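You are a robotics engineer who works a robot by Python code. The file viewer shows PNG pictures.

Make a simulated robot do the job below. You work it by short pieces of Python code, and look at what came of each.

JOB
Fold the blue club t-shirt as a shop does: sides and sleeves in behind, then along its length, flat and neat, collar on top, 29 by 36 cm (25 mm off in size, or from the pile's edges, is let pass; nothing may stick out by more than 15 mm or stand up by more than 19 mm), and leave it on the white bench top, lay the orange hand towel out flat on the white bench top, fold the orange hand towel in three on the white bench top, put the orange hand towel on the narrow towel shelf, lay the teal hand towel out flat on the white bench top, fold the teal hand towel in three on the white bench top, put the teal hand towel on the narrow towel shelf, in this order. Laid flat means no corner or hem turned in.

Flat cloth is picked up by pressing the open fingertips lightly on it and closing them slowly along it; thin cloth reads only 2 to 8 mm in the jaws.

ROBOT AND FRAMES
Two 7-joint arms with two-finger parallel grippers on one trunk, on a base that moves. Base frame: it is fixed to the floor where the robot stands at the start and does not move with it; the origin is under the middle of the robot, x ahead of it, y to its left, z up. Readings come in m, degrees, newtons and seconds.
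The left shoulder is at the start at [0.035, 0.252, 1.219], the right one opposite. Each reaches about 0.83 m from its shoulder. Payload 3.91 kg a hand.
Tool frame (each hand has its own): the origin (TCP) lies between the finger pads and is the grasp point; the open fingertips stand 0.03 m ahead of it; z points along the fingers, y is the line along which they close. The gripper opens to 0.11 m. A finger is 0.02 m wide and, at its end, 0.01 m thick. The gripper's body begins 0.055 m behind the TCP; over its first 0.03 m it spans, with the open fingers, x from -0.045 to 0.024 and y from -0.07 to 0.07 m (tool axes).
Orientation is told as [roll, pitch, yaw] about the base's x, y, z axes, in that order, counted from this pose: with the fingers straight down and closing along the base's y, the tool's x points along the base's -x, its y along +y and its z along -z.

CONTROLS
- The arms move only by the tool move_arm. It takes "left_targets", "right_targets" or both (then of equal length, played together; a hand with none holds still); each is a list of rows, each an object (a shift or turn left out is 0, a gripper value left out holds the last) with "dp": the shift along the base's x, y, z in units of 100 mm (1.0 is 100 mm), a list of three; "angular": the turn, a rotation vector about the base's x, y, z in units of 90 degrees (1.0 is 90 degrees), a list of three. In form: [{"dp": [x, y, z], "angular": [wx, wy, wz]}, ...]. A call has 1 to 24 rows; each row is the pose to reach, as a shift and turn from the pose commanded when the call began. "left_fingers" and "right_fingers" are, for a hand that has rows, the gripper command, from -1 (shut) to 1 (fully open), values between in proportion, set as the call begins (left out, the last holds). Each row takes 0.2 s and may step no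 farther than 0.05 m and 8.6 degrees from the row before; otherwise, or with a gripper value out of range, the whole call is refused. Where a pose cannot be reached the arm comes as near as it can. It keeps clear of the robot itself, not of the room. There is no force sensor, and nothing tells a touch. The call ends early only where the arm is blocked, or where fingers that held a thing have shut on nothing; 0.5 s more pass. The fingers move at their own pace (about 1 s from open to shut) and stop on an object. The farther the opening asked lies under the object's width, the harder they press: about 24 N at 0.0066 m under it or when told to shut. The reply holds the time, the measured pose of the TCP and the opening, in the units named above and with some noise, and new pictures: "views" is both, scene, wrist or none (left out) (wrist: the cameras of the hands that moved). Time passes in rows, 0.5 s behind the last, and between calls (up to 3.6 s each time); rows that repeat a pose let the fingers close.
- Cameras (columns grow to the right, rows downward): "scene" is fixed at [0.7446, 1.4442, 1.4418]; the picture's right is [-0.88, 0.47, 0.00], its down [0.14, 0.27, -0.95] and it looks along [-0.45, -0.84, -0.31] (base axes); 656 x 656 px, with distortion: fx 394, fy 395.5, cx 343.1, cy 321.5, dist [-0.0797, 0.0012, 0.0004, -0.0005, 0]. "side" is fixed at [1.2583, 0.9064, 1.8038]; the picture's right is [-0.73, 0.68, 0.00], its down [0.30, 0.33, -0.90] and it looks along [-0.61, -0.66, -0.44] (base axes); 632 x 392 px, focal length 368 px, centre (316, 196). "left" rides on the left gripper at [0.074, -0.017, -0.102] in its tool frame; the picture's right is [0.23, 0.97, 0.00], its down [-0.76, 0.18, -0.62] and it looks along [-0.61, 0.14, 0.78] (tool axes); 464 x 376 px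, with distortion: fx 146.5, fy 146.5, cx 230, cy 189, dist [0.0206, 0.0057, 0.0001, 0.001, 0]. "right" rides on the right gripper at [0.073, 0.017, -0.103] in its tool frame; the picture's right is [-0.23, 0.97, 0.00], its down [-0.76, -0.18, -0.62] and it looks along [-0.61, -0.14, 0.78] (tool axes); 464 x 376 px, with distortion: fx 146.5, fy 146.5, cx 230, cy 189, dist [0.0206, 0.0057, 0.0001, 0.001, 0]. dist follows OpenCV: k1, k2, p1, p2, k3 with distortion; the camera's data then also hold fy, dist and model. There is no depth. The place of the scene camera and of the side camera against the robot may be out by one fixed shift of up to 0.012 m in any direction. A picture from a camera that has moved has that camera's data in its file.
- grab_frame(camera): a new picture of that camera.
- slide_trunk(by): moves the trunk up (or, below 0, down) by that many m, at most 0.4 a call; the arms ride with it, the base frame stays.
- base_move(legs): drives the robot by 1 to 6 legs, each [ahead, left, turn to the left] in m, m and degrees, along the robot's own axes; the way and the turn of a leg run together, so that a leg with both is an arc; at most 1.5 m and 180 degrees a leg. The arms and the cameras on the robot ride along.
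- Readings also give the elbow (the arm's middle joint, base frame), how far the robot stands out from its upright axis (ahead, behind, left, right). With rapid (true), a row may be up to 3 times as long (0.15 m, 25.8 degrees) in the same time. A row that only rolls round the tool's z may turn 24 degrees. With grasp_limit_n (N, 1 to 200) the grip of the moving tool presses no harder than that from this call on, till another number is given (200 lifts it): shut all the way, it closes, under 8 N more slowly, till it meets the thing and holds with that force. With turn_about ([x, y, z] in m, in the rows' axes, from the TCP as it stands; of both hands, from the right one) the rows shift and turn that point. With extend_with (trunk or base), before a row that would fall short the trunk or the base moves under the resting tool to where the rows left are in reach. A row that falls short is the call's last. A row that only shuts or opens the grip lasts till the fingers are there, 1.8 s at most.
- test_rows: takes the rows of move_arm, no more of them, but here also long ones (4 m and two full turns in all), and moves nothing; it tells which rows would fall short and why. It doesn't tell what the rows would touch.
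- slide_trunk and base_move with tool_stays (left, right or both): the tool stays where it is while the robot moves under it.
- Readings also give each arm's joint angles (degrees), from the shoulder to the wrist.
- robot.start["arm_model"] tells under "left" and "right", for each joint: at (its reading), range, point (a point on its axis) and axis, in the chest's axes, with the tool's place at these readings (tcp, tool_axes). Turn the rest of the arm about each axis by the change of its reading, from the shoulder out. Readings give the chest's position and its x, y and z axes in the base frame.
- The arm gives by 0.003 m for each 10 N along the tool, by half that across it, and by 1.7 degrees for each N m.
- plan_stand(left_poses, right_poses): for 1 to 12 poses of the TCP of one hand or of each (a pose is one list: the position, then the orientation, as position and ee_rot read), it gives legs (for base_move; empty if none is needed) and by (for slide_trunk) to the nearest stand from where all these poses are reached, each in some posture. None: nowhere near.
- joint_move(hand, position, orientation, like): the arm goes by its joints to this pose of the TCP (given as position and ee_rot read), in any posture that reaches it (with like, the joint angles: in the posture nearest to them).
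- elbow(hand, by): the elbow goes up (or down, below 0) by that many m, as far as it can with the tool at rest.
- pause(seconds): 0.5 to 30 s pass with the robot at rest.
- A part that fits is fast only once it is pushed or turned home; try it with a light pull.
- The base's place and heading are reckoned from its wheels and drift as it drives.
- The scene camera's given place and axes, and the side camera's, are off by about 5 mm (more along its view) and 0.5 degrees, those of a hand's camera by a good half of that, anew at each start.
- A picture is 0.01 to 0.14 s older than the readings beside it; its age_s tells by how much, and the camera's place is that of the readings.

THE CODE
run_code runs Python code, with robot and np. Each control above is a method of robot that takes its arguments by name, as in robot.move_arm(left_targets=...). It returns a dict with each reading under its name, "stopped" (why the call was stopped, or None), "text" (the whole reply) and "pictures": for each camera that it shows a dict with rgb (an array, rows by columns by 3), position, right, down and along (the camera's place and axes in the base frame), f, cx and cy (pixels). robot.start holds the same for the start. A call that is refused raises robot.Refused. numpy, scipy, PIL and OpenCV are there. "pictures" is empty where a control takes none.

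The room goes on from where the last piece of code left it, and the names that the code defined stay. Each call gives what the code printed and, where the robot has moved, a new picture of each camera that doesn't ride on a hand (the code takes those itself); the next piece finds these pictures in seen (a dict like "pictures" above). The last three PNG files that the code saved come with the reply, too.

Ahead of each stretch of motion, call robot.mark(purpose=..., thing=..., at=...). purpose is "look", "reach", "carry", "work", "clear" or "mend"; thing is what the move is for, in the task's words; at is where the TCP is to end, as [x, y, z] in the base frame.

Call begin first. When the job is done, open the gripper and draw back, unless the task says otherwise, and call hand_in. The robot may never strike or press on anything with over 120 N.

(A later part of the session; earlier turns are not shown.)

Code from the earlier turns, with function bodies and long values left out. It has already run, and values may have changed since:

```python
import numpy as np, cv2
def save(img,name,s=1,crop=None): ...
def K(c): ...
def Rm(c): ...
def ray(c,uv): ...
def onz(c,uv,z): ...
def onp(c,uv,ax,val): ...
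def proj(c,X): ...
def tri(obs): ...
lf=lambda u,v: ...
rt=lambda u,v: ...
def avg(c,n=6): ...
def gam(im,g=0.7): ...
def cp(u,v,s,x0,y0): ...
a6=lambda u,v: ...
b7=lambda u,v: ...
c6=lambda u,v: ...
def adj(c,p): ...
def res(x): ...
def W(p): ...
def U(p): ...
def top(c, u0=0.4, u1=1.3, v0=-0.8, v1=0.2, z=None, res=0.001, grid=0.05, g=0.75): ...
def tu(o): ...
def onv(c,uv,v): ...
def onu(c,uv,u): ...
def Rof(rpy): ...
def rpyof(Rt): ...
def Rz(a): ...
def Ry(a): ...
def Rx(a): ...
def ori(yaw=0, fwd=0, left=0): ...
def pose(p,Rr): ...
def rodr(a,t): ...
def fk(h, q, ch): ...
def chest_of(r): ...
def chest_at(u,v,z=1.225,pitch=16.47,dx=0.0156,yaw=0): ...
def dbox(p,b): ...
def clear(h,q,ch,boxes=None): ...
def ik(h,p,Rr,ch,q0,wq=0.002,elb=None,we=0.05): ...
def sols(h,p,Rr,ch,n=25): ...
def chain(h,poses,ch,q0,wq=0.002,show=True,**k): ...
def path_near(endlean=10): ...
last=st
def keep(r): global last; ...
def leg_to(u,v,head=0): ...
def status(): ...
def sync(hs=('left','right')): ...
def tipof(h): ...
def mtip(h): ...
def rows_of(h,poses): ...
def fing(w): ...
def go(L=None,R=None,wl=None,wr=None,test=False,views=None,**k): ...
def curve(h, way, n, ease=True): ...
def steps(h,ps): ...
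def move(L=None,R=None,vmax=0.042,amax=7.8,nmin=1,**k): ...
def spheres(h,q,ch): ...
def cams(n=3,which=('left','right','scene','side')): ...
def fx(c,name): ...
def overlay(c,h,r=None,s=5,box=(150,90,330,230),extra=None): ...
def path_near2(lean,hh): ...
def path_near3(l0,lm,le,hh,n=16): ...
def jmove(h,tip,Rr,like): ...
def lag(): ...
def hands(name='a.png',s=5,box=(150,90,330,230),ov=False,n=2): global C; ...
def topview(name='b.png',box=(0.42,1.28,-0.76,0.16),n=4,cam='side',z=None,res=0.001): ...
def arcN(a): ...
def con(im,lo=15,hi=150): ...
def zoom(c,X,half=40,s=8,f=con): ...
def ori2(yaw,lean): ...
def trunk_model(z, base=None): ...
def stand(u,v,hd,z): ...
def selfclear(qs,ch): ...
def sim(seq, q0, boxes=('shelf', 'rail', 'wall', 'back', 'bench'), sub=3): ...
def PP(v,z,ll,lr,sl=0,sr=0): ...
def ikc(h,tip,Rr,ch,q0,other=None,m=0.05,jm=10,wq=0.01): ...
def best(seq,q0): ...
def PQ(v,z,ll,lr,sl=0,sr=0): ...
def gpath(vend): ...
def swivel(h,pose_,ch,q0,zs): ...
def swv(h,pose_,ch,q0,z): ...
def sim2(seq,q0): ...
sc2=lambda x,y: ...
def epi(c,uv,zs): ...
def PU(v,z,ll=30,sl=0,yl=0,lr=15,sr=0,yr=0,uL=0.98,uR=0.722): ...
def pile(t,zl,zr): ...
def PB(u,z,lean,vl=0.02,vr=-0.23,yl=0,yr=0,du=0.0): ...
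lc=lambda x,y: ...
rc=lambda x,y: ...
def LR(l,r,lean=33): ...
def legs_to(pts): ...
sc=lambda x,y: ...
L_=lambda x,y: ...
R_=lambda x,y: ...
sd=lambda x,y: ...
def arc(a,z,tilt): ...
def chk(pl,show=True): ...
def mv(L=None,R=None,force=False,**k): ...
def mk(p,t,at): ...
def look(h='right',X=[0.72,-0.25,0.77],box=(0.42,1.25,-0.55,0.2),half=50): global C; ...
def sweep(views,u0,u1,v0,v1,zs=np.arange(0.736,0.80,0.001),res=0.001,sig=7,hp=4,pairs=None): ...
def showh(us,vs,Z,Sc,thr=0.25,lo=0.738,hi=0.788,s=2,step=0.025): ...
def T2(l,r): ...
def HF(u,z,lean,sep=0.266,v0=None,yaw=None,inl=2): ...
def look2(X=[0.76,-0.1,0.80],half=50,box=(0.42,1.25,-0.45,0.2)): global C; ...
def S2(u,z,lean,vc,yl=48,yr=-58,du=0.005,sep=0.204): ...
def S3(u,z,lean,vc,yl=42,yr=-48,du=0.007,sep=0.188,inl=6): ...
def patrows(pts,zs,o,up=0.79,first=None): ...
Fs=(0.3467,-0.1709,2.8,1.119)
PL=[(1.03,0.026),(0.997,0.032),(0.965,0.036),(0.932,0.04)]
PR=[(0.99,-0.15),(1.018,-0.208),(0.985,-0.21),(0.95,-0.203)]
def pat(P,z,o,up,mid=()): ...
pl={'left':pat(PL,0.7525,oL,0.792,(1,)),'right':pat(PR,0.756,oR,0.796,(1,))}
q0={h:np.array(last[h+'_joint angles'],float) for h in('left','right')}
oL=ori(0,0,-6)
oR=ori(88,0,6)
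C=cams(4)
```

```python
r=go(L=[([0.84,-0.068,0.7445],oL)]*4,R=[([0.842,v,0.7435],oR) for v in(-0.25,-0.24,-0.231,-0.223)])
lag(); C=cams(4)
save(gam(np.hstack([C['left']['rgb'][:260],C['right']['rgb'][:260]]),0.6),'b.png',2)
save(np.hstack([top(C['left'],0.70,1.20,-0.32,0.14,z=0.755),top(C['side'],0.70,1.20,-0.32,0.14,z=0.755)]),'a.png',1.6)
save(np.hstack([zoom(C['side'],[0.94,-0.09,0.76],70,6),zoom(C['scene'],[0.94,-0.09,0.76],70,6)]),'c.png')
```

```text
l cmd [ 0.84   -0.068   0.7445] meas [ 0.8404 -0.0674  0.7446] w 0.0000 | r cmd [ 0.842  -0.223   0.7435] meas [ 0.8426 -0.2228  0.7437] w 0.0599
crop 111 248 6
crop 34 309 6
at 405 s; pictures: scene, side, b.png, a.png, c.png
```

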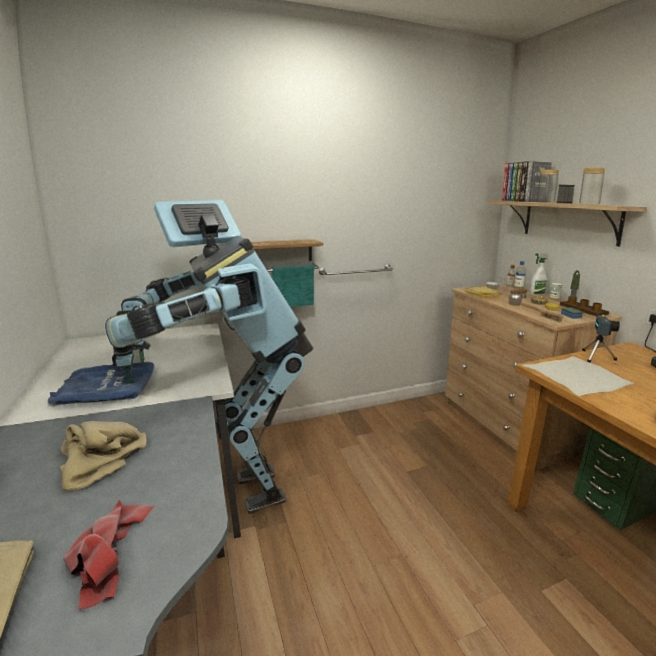

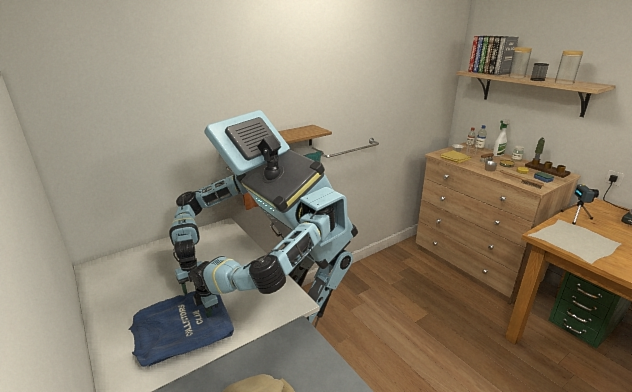

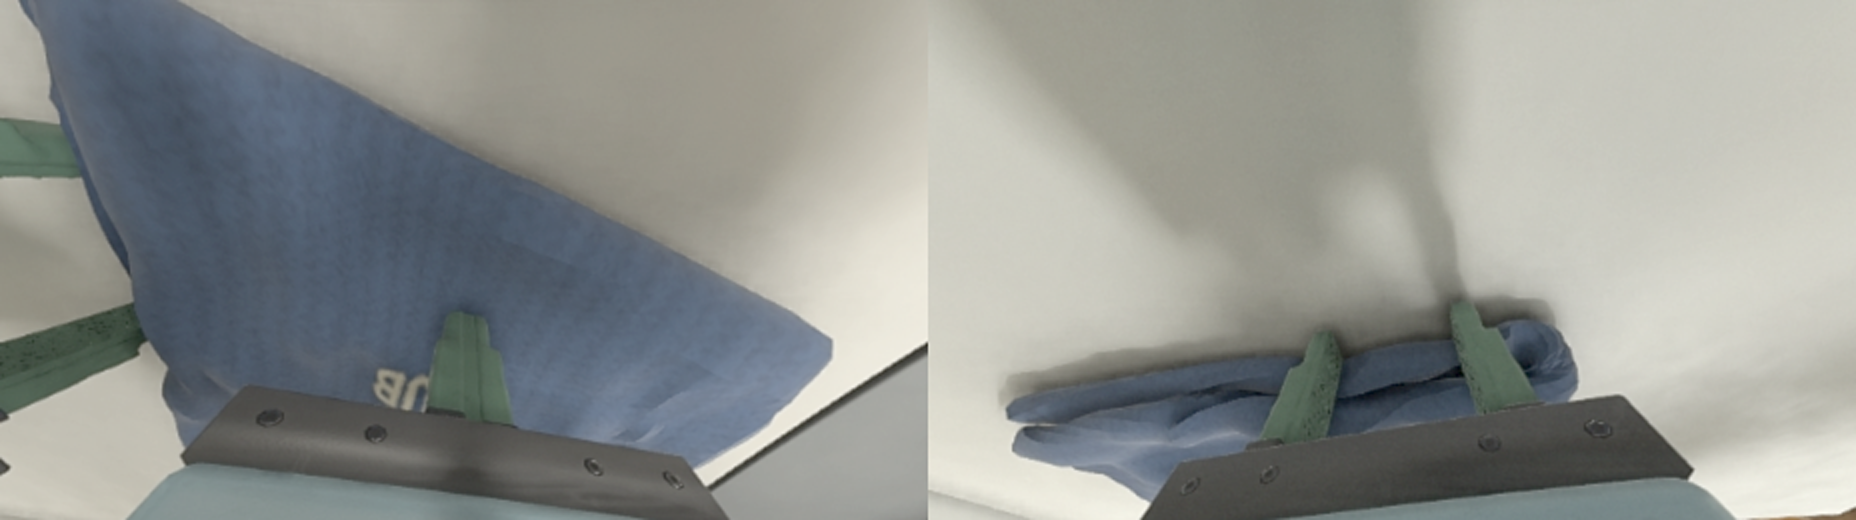

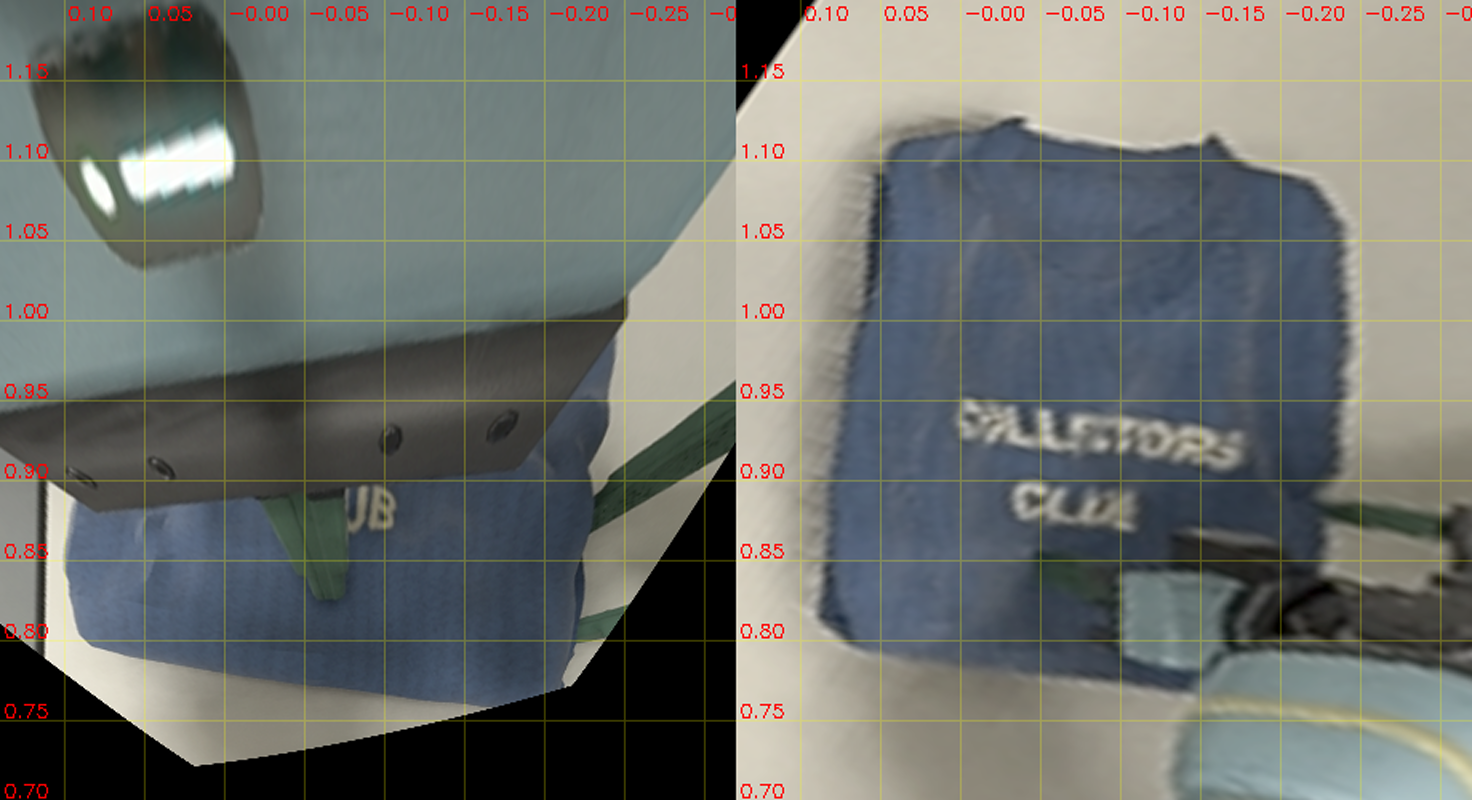

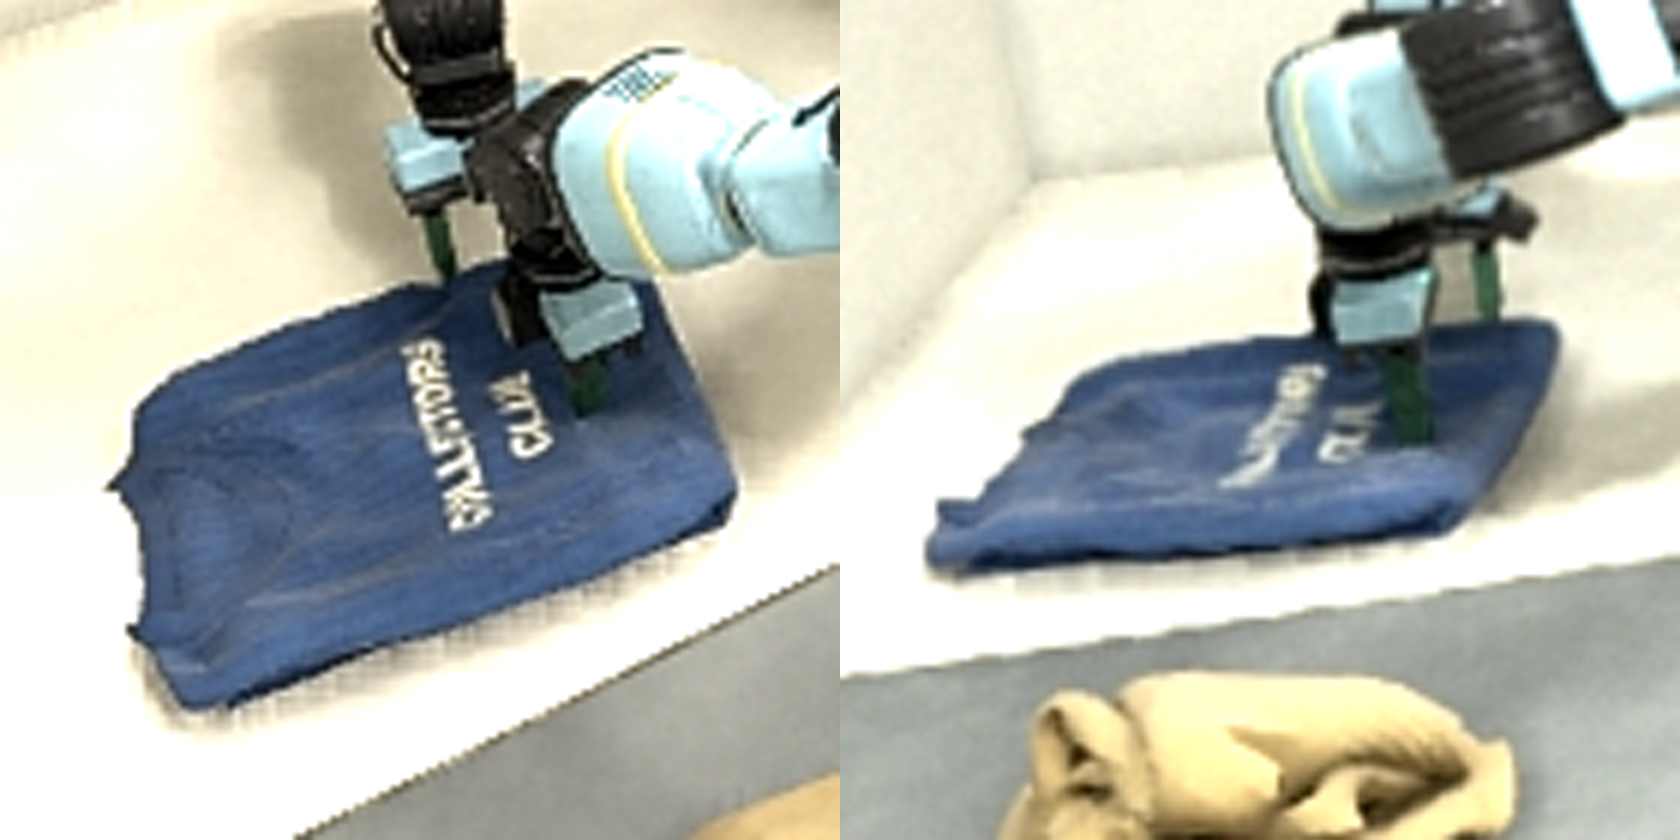

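```python
r=go(L=[([0.84,-0.068,0.7445],oL)]*4,R=[([0.842,v,z],oR) for v,z in((-0.215,0.7435),(-0.215,0.7435),(-0.228,0.7445),(-0.245,0.752))])
r=mv(L=[([0.845,-0.06,0.80],oL),([0.87,0.04,0.875],ori(0,0,0))],R=[([0.845,-0.245,0.80],oR),([0.87,-0.18,0.86],ori(88,0,0))],wl=0.03,wr=0.08)
lag(); V1=cams(8)
save(np.hstack([top(V1['left'],0.70,1.20,-0.32,0.14,z=0.755),top(V1['right'],0.70,1.20,-0.32,0.14,z=0.755)]),'a.png',1.6)
save(np.hstack([zoom(V1['side'],[0.94,-0.09,0.76],70,6),zoom(V1['scene'],[0.94,-0.09,0.76],70,6)]),'b.png')
save(gam(np.hstack([V1['left']['rgb'][:260],V1['right']['rgb'][:260]]),0.6),'c.png',2)
```

```text
rows 6 ok True err 0.0 {'left': ([127, 37, 106, 99, 93, 81, 124], [127, 37, -103, 98, -85, 81, -124]), 'right': ([113, 31, 89, 101, 84, 91, 15], [113, 16, -87, 88, 84, -91, -14])} {}
l cmd [0.87  0.04  0.875] meas [0.8703 0.0403 0.8747] w 0.0300 | r cmd [ 0.87 -0.18  0.86] meas [ 0.8702 -0.1793  0.8601] w 0.0799
crop 111 248 6
crop 34 309 6
at 408 s; pictures: scene, side, a.png, b.png, c.png
```

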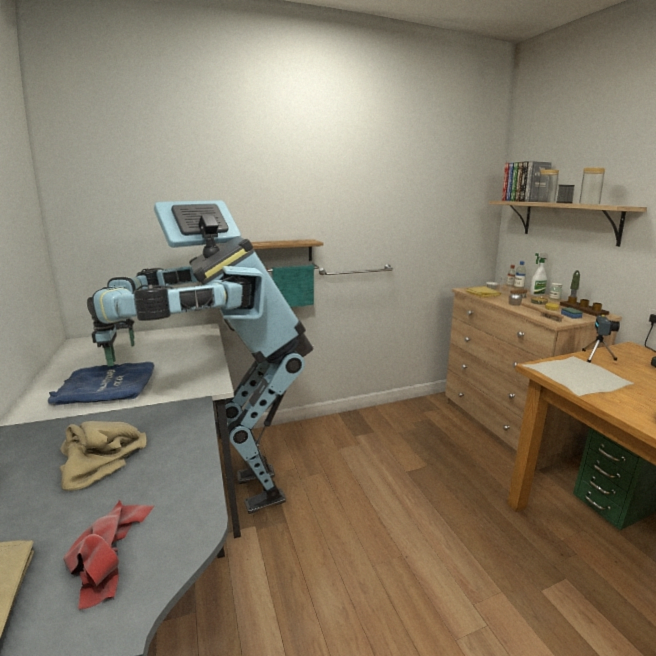

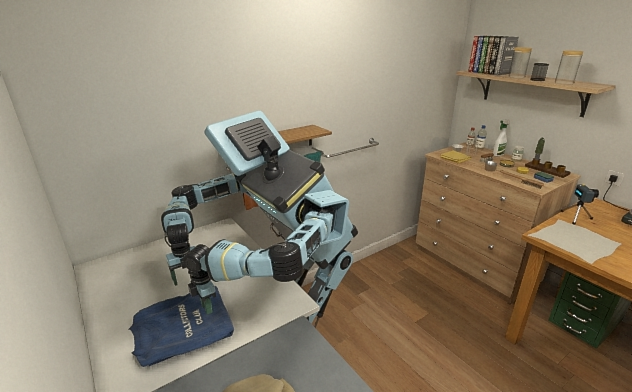

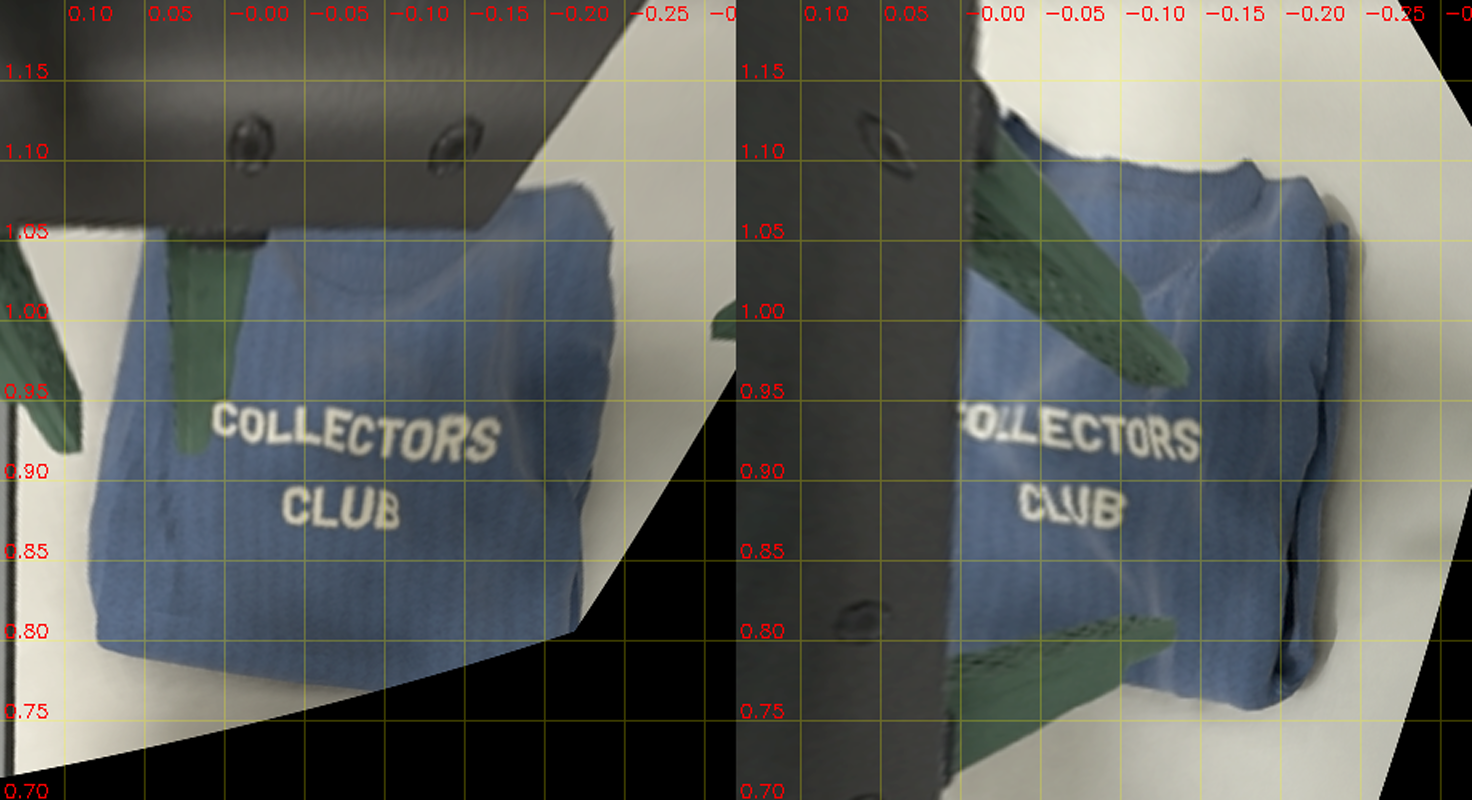

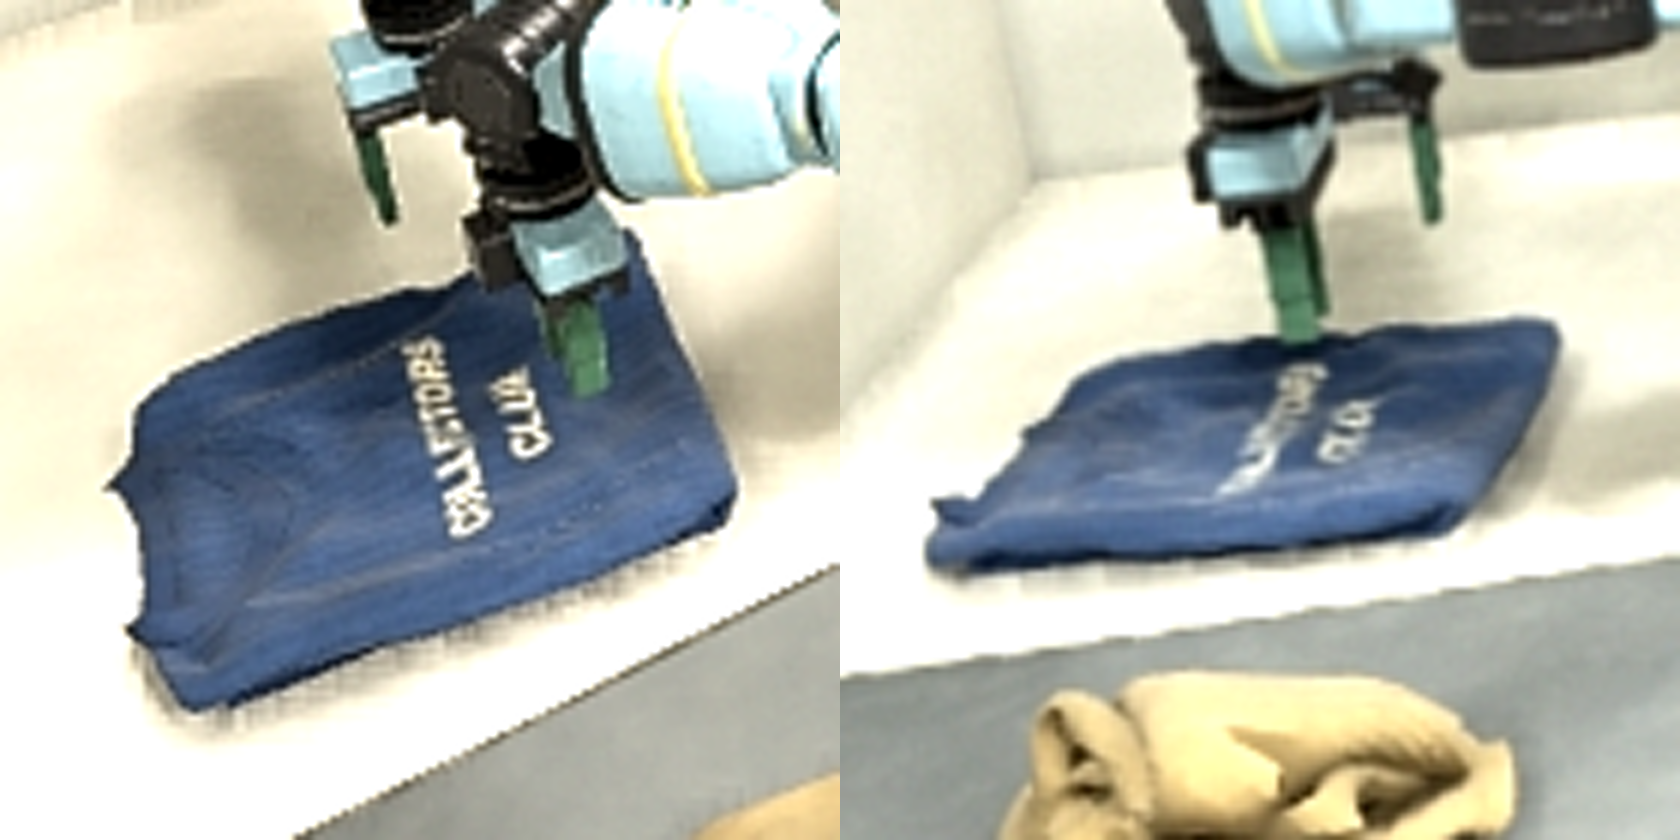

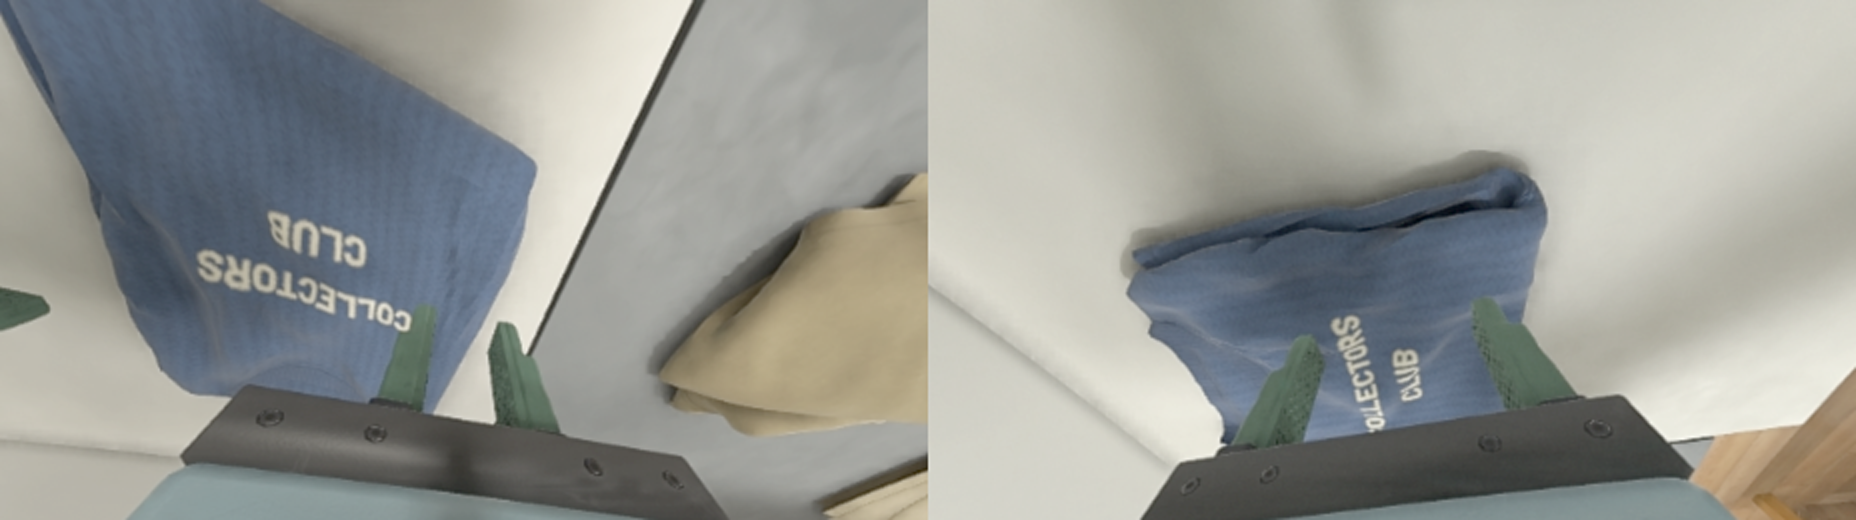

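```python
oL=ori(0,0,0); oR=ori(86,0,0)
mk('carry','blue t-shirt (slide aside on the bench)',[0.935,-0.32,0.78])
r=mv(L=[([0.88,0.04,0.79],oL),([0.88,0.04,0.765],oL),([0.88,0.04,0.7495],oL)],R=[([0.94,-0.172,0.80],oR),([0.945,-0.172,0.77],oR),([0.945,-0.172,0.753],oR)],vmax=0.03)
lag(); print(mtip('left'),mtip('right'))
C=cams(3)
save(np.hstack([zoom(C['side'],[0.94,-0.09,0.76],70,6),zoom(C['scene'],[0.94,-0.09,0.76],70,6)]),'b.png')
ts=np.linspace(0,1,13)[1:]; ts=ts*ts*(3-2*ts)*0.6+ts*0.4
d=np.array([0.02,-0.26,0])
pl={'left':[(np.array([0.88,0.04,0.7495])+d*t,oL) for t in ts],'right':[(np.array([0.945,-0.172,0.753])+d*t,oR) for t in ts]}
chk(pl)
go(pl['left'],pl['right'],test=True);
```

```text
rows 6 ok True err 0.0 {'left': ([126, 37, 109, 97, 93, 79, 125], [115, 33, -109, 90, -93, 69, -125]), 'right': ([113, 14, 91, 82, 84, 90, 30], [105, 6, -91, 58, 79, -81, -30])} {}
l cmd [0.88   0.04   0.7495] meas [0.8801 0.0398 0.7499] w 0.0300 | r cmd [ 0.945 -0.172  0.753] meas [ 0.9453 -0.1718  0.7538] w 0.0799
[0.8801 0.0398 0.7499] [ 0.9453 -0.1718  0.7538]
crop 111 248 6
crop 34 309 6
rows 12 ok True err 0.0 {'left': ([115, 32, 108, 89, 93, 74, 124], [110, -8, -104, 54, -90, 74, -119]), 'right': ([104, 38, 89, 73, 81, 82, 49], [103, 38, -88, 72, 81, -79, -49])} {'lchest': 0.028}
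every row is in reach
at 409 s; pictures: scene, side, b.png
```

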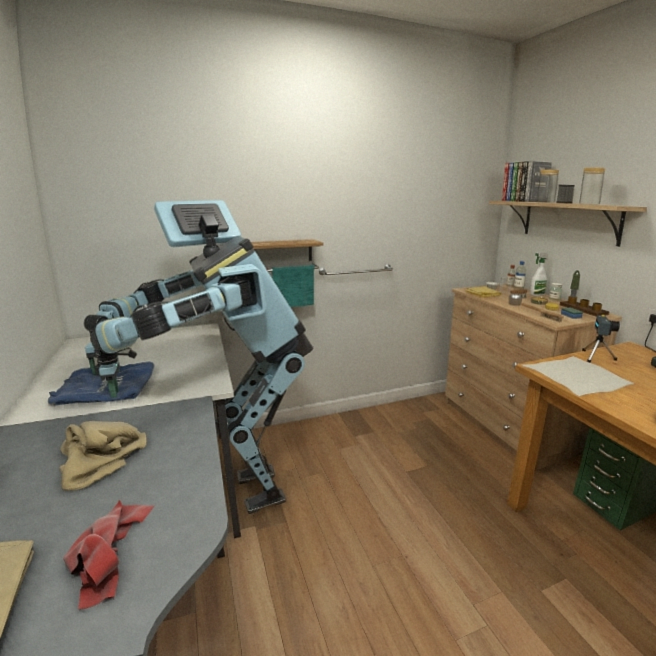

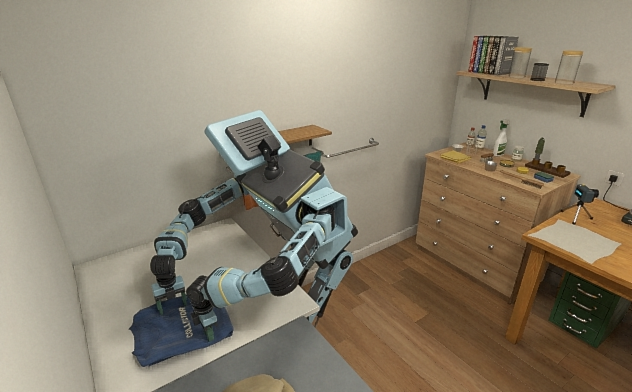

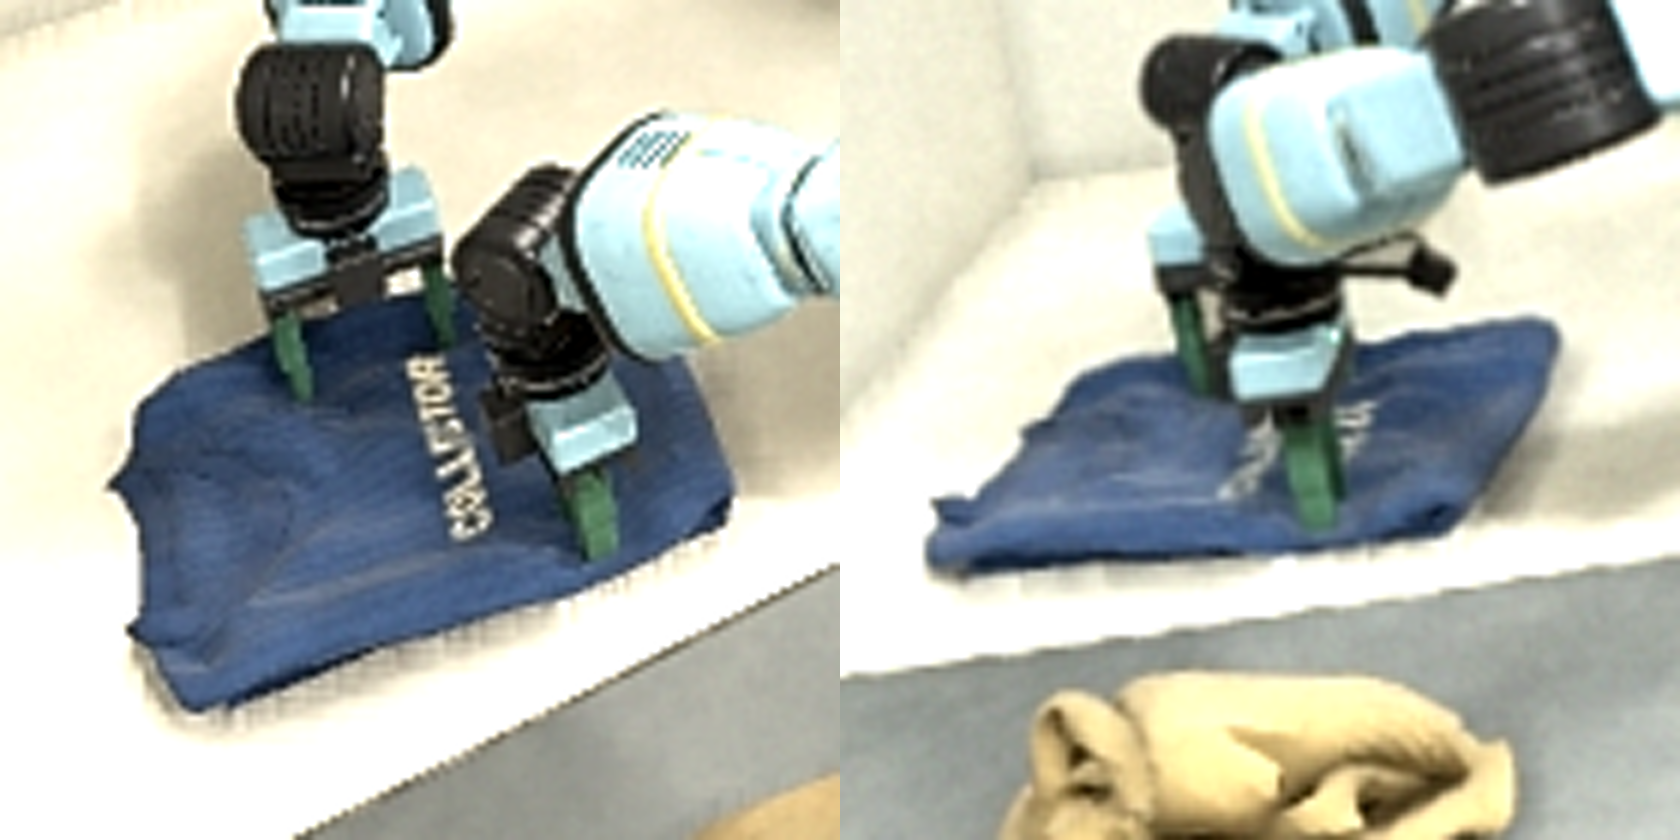

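```python
d=np.array([0.02,-0.27,0])
pl={'left':[(np.array([0.88,0.04,0.749])+d*t,oL) for t in ts],'right':[(np.array([0.945,-0.172,0.753])+d*t,oR) for t in ts]}
chk(pl)
r=go(pl['left'][:4],pl['right'][:4])
lag(); C=cams(3)
save(np.hstack([zoom(C['side'],[0.94,-0.15,0.76],70,6),zoom(C['scene'],[0.94,-0.15,0.76],70,6)]),'b.png')
```

```text
rows 12 ok True err 0.0 {'left': ([115, 32, 108, 89, 93, 75, 124], [110, -10, -104, 51, -90, 75, -120]), 'right': ([104, 39, 89, 73, 81, 82, 50], [103, 39, -88, 72, 81, -79, -50])} {'lchest': 0.024}
l cmd [ 0.8858 -0.038   0.749 ] meas [ 0.8856 -0.0379  0.7492] w 0.0300 | r cmd [ 0.9508 -0.25    0.753 ] meas [ 0.9505 -0.2494  0.7534] w 0.0799
crop 106 239 6
crop 37 303 6
at 411 s; pictures: scene, side, b.png
```

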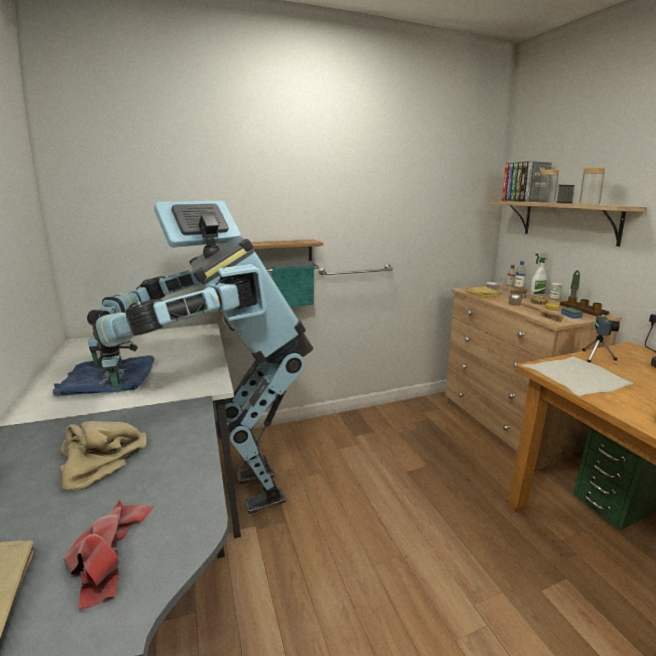

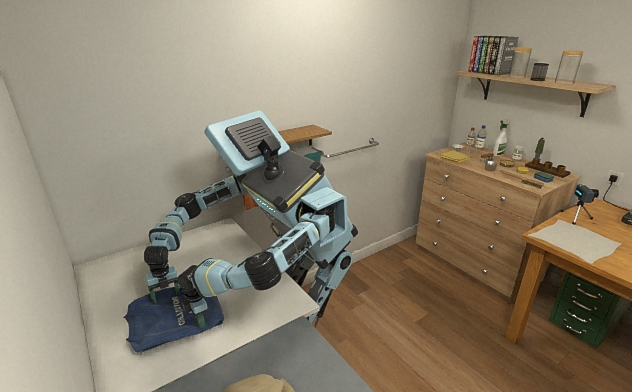

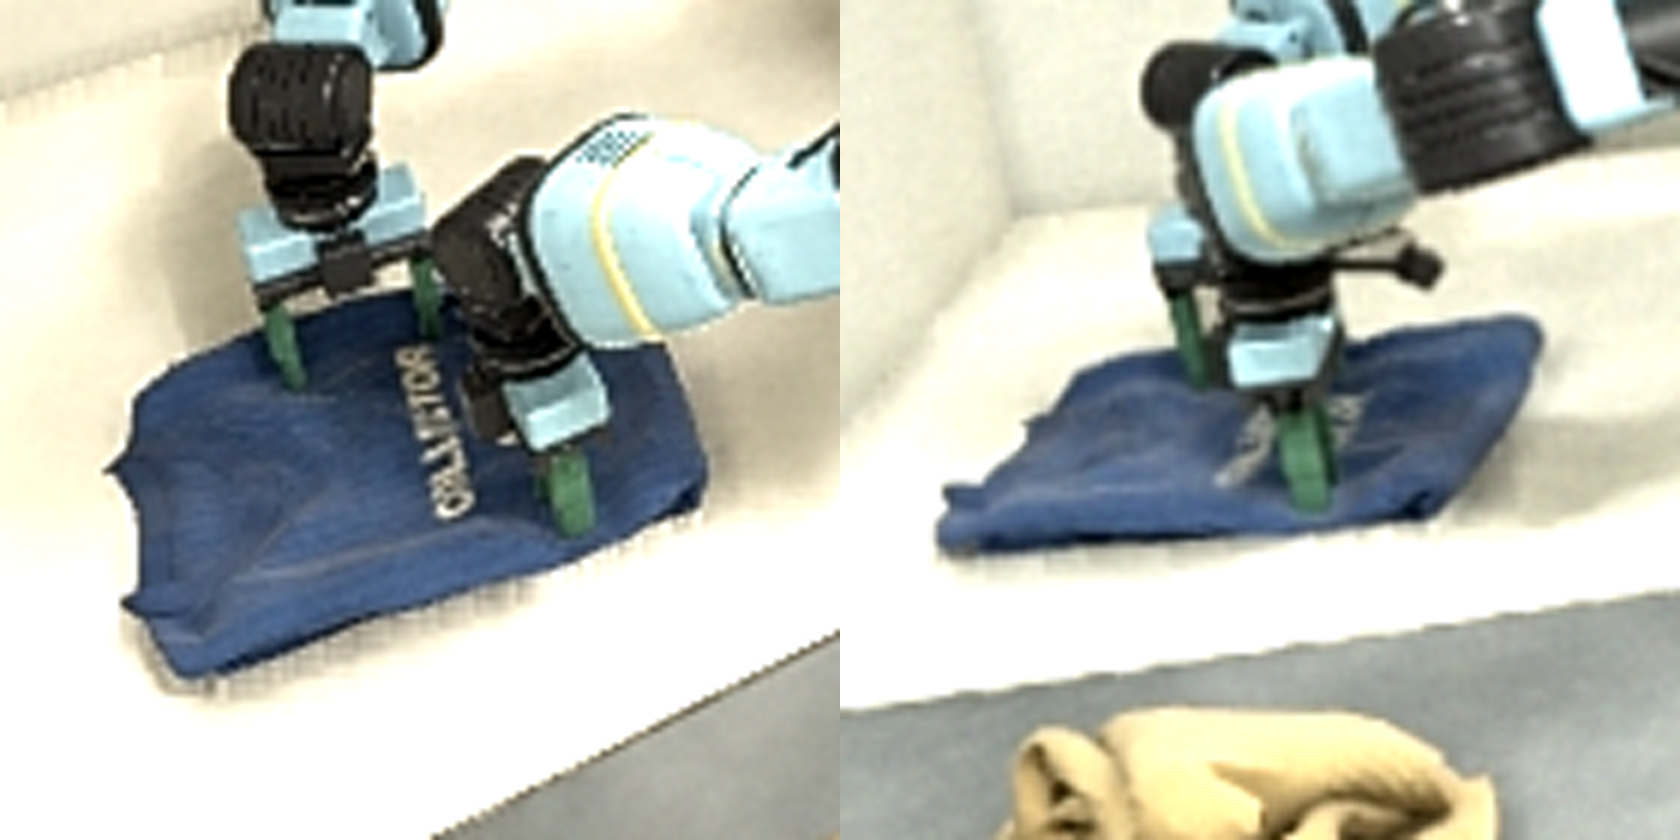

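```python
r=go(pl['left'][4:],pl['right'][4:])
mk('clear','blue t-shirt',[0.93,-0.30,0.92])
r=mv(L=[([0.90,-0.23,0.79],oL),([0.885,-0.19,0.89],ori(-5,2,0))],R=[([0.965,-0.442,0.795],oR),([0.955,-0.42,0.90],ori(80,4,0))])
lag(); V1=cams(8); status()
bx=(0.72,1.22,-0.59,-0.13)
save(np.hstack([top(V1['left'],*bx,z=0.755),top(V1['right'],*bx,z=0.755)]),'a.png',1.6)
save(np.hstack([zoom(V1['side'],[0.96,-0.36,0.76],60,7),zoom(V1['scene'],[0.96,-0.36,0.76],60,7)]),'b.png')
save(gam(np.hstack([V1['left']['rgb'][:260],V1['right']['rgb'][:260]]),0.6),'c.png',2)
```

```text
rows 5 ok True err 0.0 {'left': ([124, 9, 103, 75, 89, 84, 119], [124, 2, -98, 75, -85, 84, -116]), 'right': ([117, 44, 88, 86, 85, 91, 49], [117, 44, -85, 86, 85, -91, -35])} {'lchest': 0.022, 'lhead': 0.024}
l cmd [ 0.885 -0.19   0.89 ] meas [ 0.8849 -0.1898  0.8897] w 0.0300 | r cmd [ 0.955 -0.42   0.9  ] meas [ 0.9549 -0.4198  0.9   ] w 0.0799
t 414.4 base [ 0.3467 -0.1709] 2.8 chest [ 0.3995 -0.169   1.1194] pitch 29.0
left tip [ 0.8849 -0.1898  0.8897] rpy [ 0.1 -2.1 -5.1] w 0.03 [ 124.    3.  -97.   75.  -85.   84. -116.] elb [0.74 0.08 1.14] ('back', 0.313)
right tip [ 0.9549 -0.4198  0.9   ] rpy [-3.8 -0.8 80.1] w 0.0799 [116.  44. -84.  86.  85. -91. -36.] elb [ 0.7  -0.61  1.1 ] ('shelf', 0.052)
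crop 97 222 7
crop 50 295 7
at 414 s; pictures: scene, side, a.png, b.png, c.png
```

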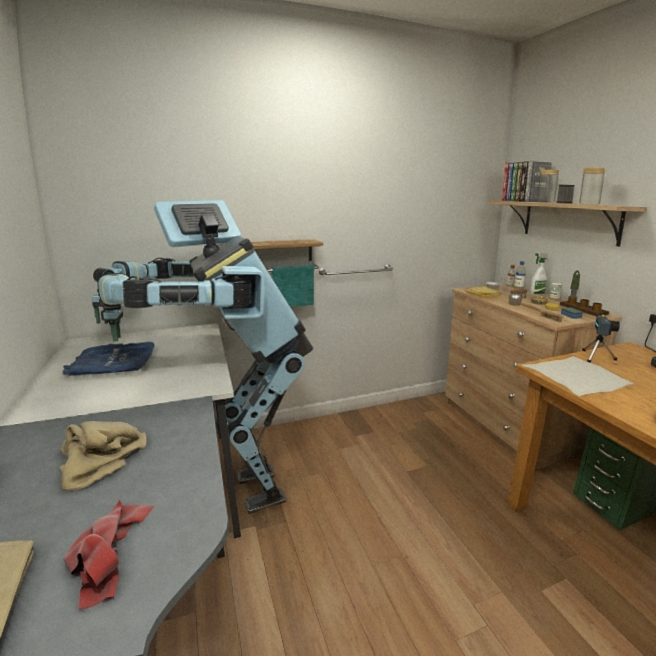

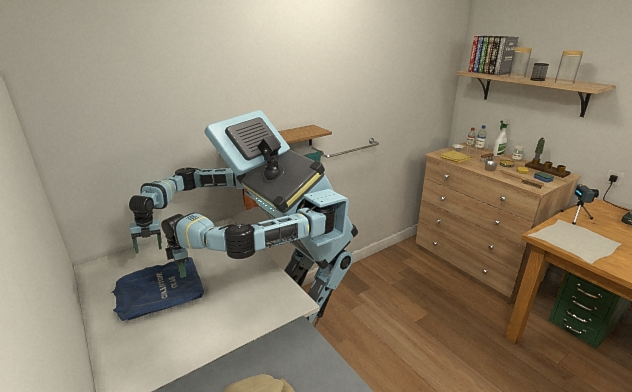

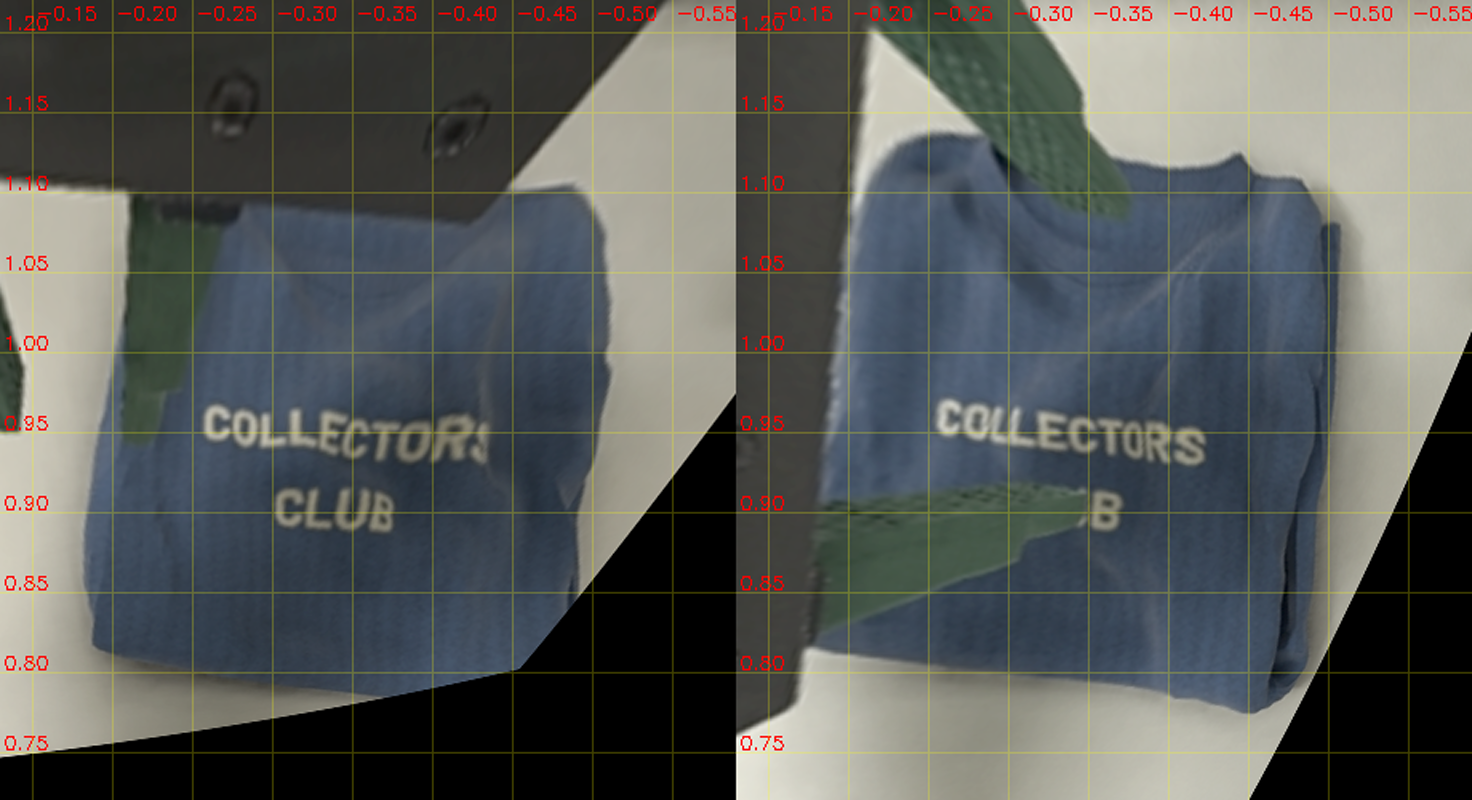

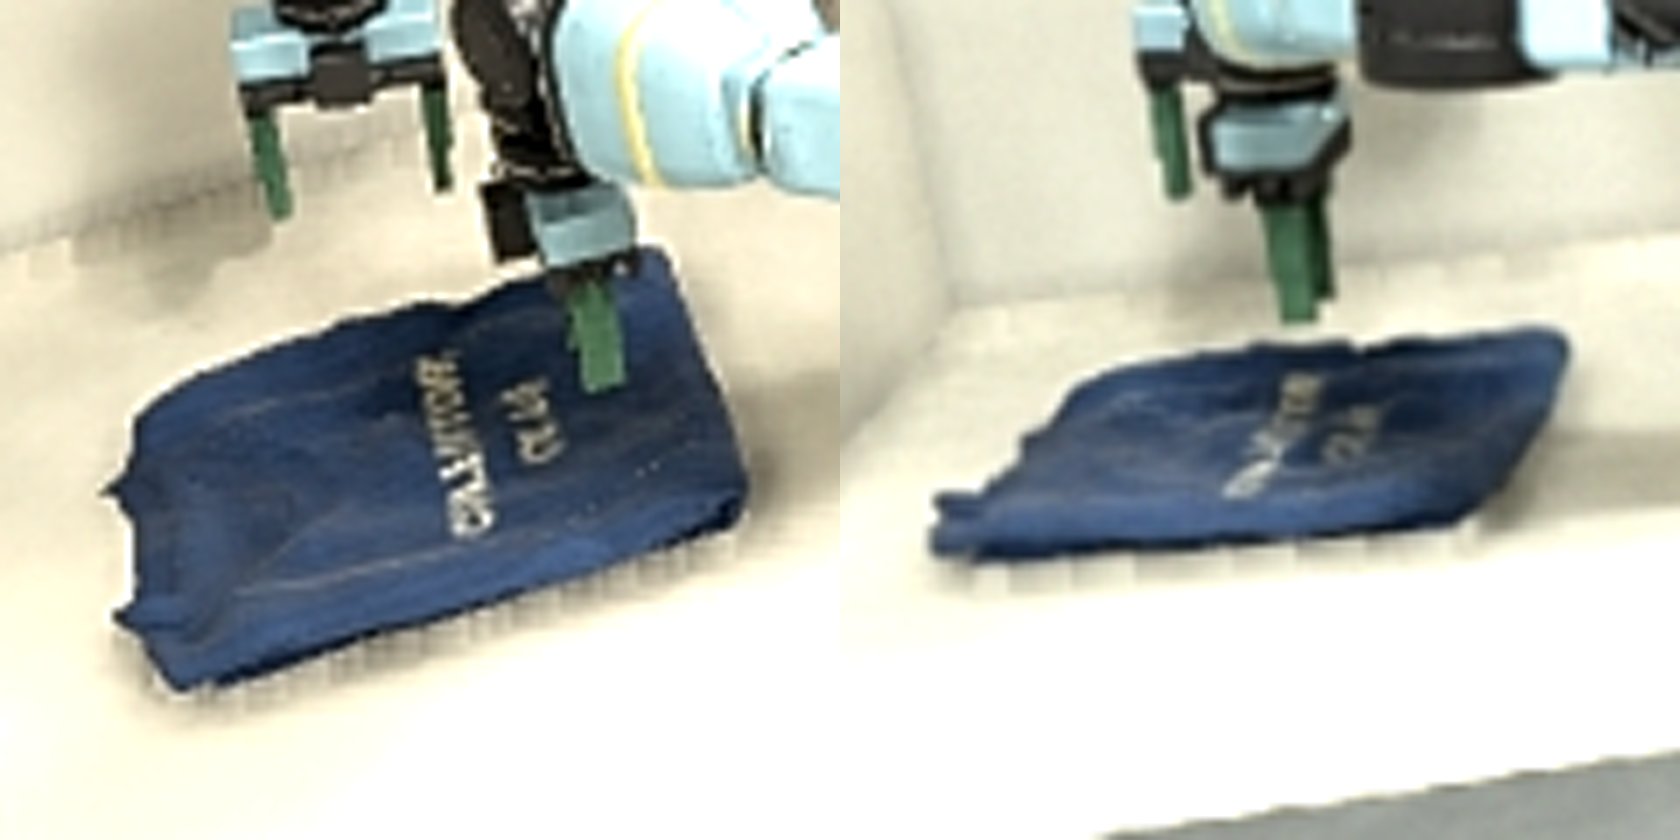

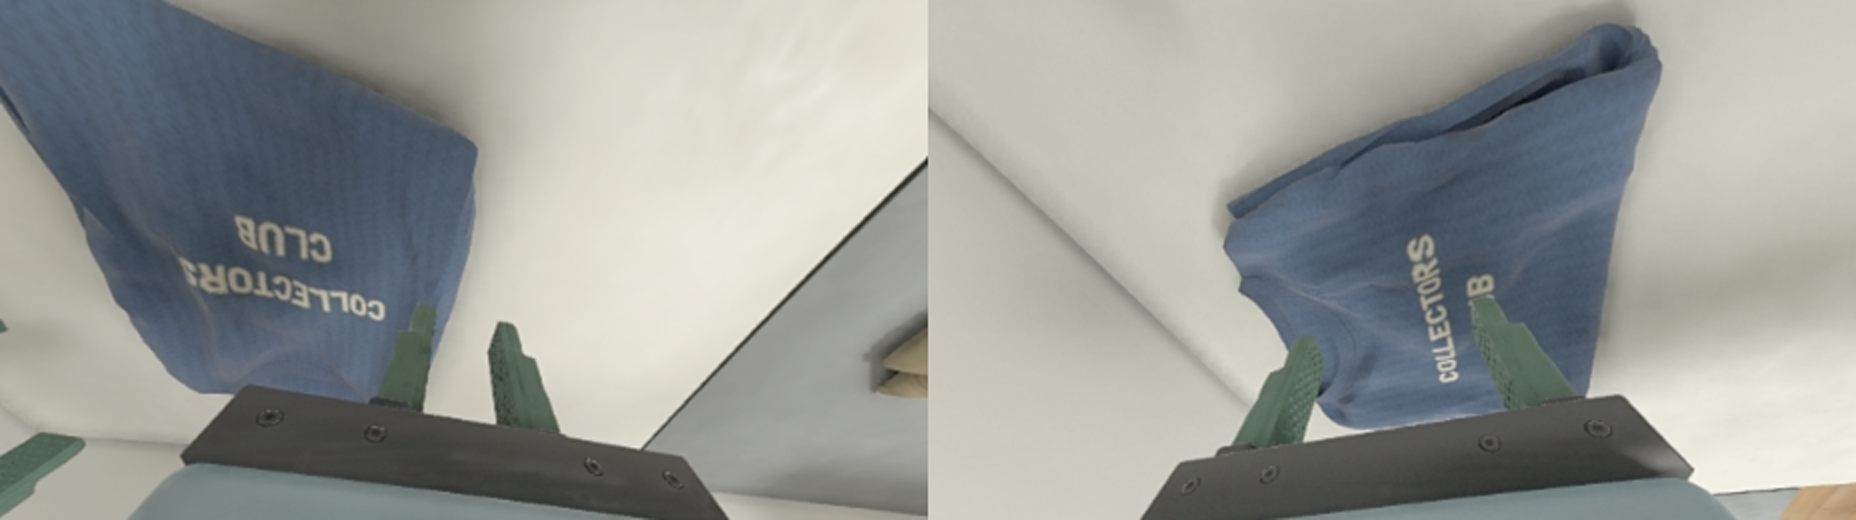

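```python
oL=ori(-94,0,-5); oR=ori(80,2,0)
mk('work','square up the side of the blue t-shirt',[0.89,-0.195,0.775])
Lw=[([0.892,-0.16,0.80],oL),([0.892,-0.16,0.765],oL),([0.892,-0.162,0.7415],oL)]
Rw=[([0.91,-0.405,0.83],oR),([0.905,-0.40,0.78],oR),([0.905,-0.40,0.7535],oR)]
r=mv(L=Lw,R=Rw,wl=0.05,wr=0.05)
lag(); C=cams(4)
save(gam(np.hstack([C['left']['rgb'][:260],C['right']['rgb'][:260]]),0.6),'b.png',2)
```

```text
rows 16 ok False err 0.0274 {'left': ([144, 10, 145, 97, 93, 84, 170], [137, -6, -145, 92, -93, 26, -170]), 'right': ([116, 46, 90, 95, 85, 90, 34], [103, 44, -90, 92, 76, -78, -28])} {'lchest': 0.001, 'lhead': -0.014}
NOT RUN
l cmd [ 0.885 -0.19   0.89 ] meas [ 0.8849 -0.1898  0.8897] w 0.0300 | r cmd [ 0.955 -0.42   0.9  ] meas [ 0.9549 -0.4198  0.9   ] w 0.0799
at 414 s; pictures: b.png
```

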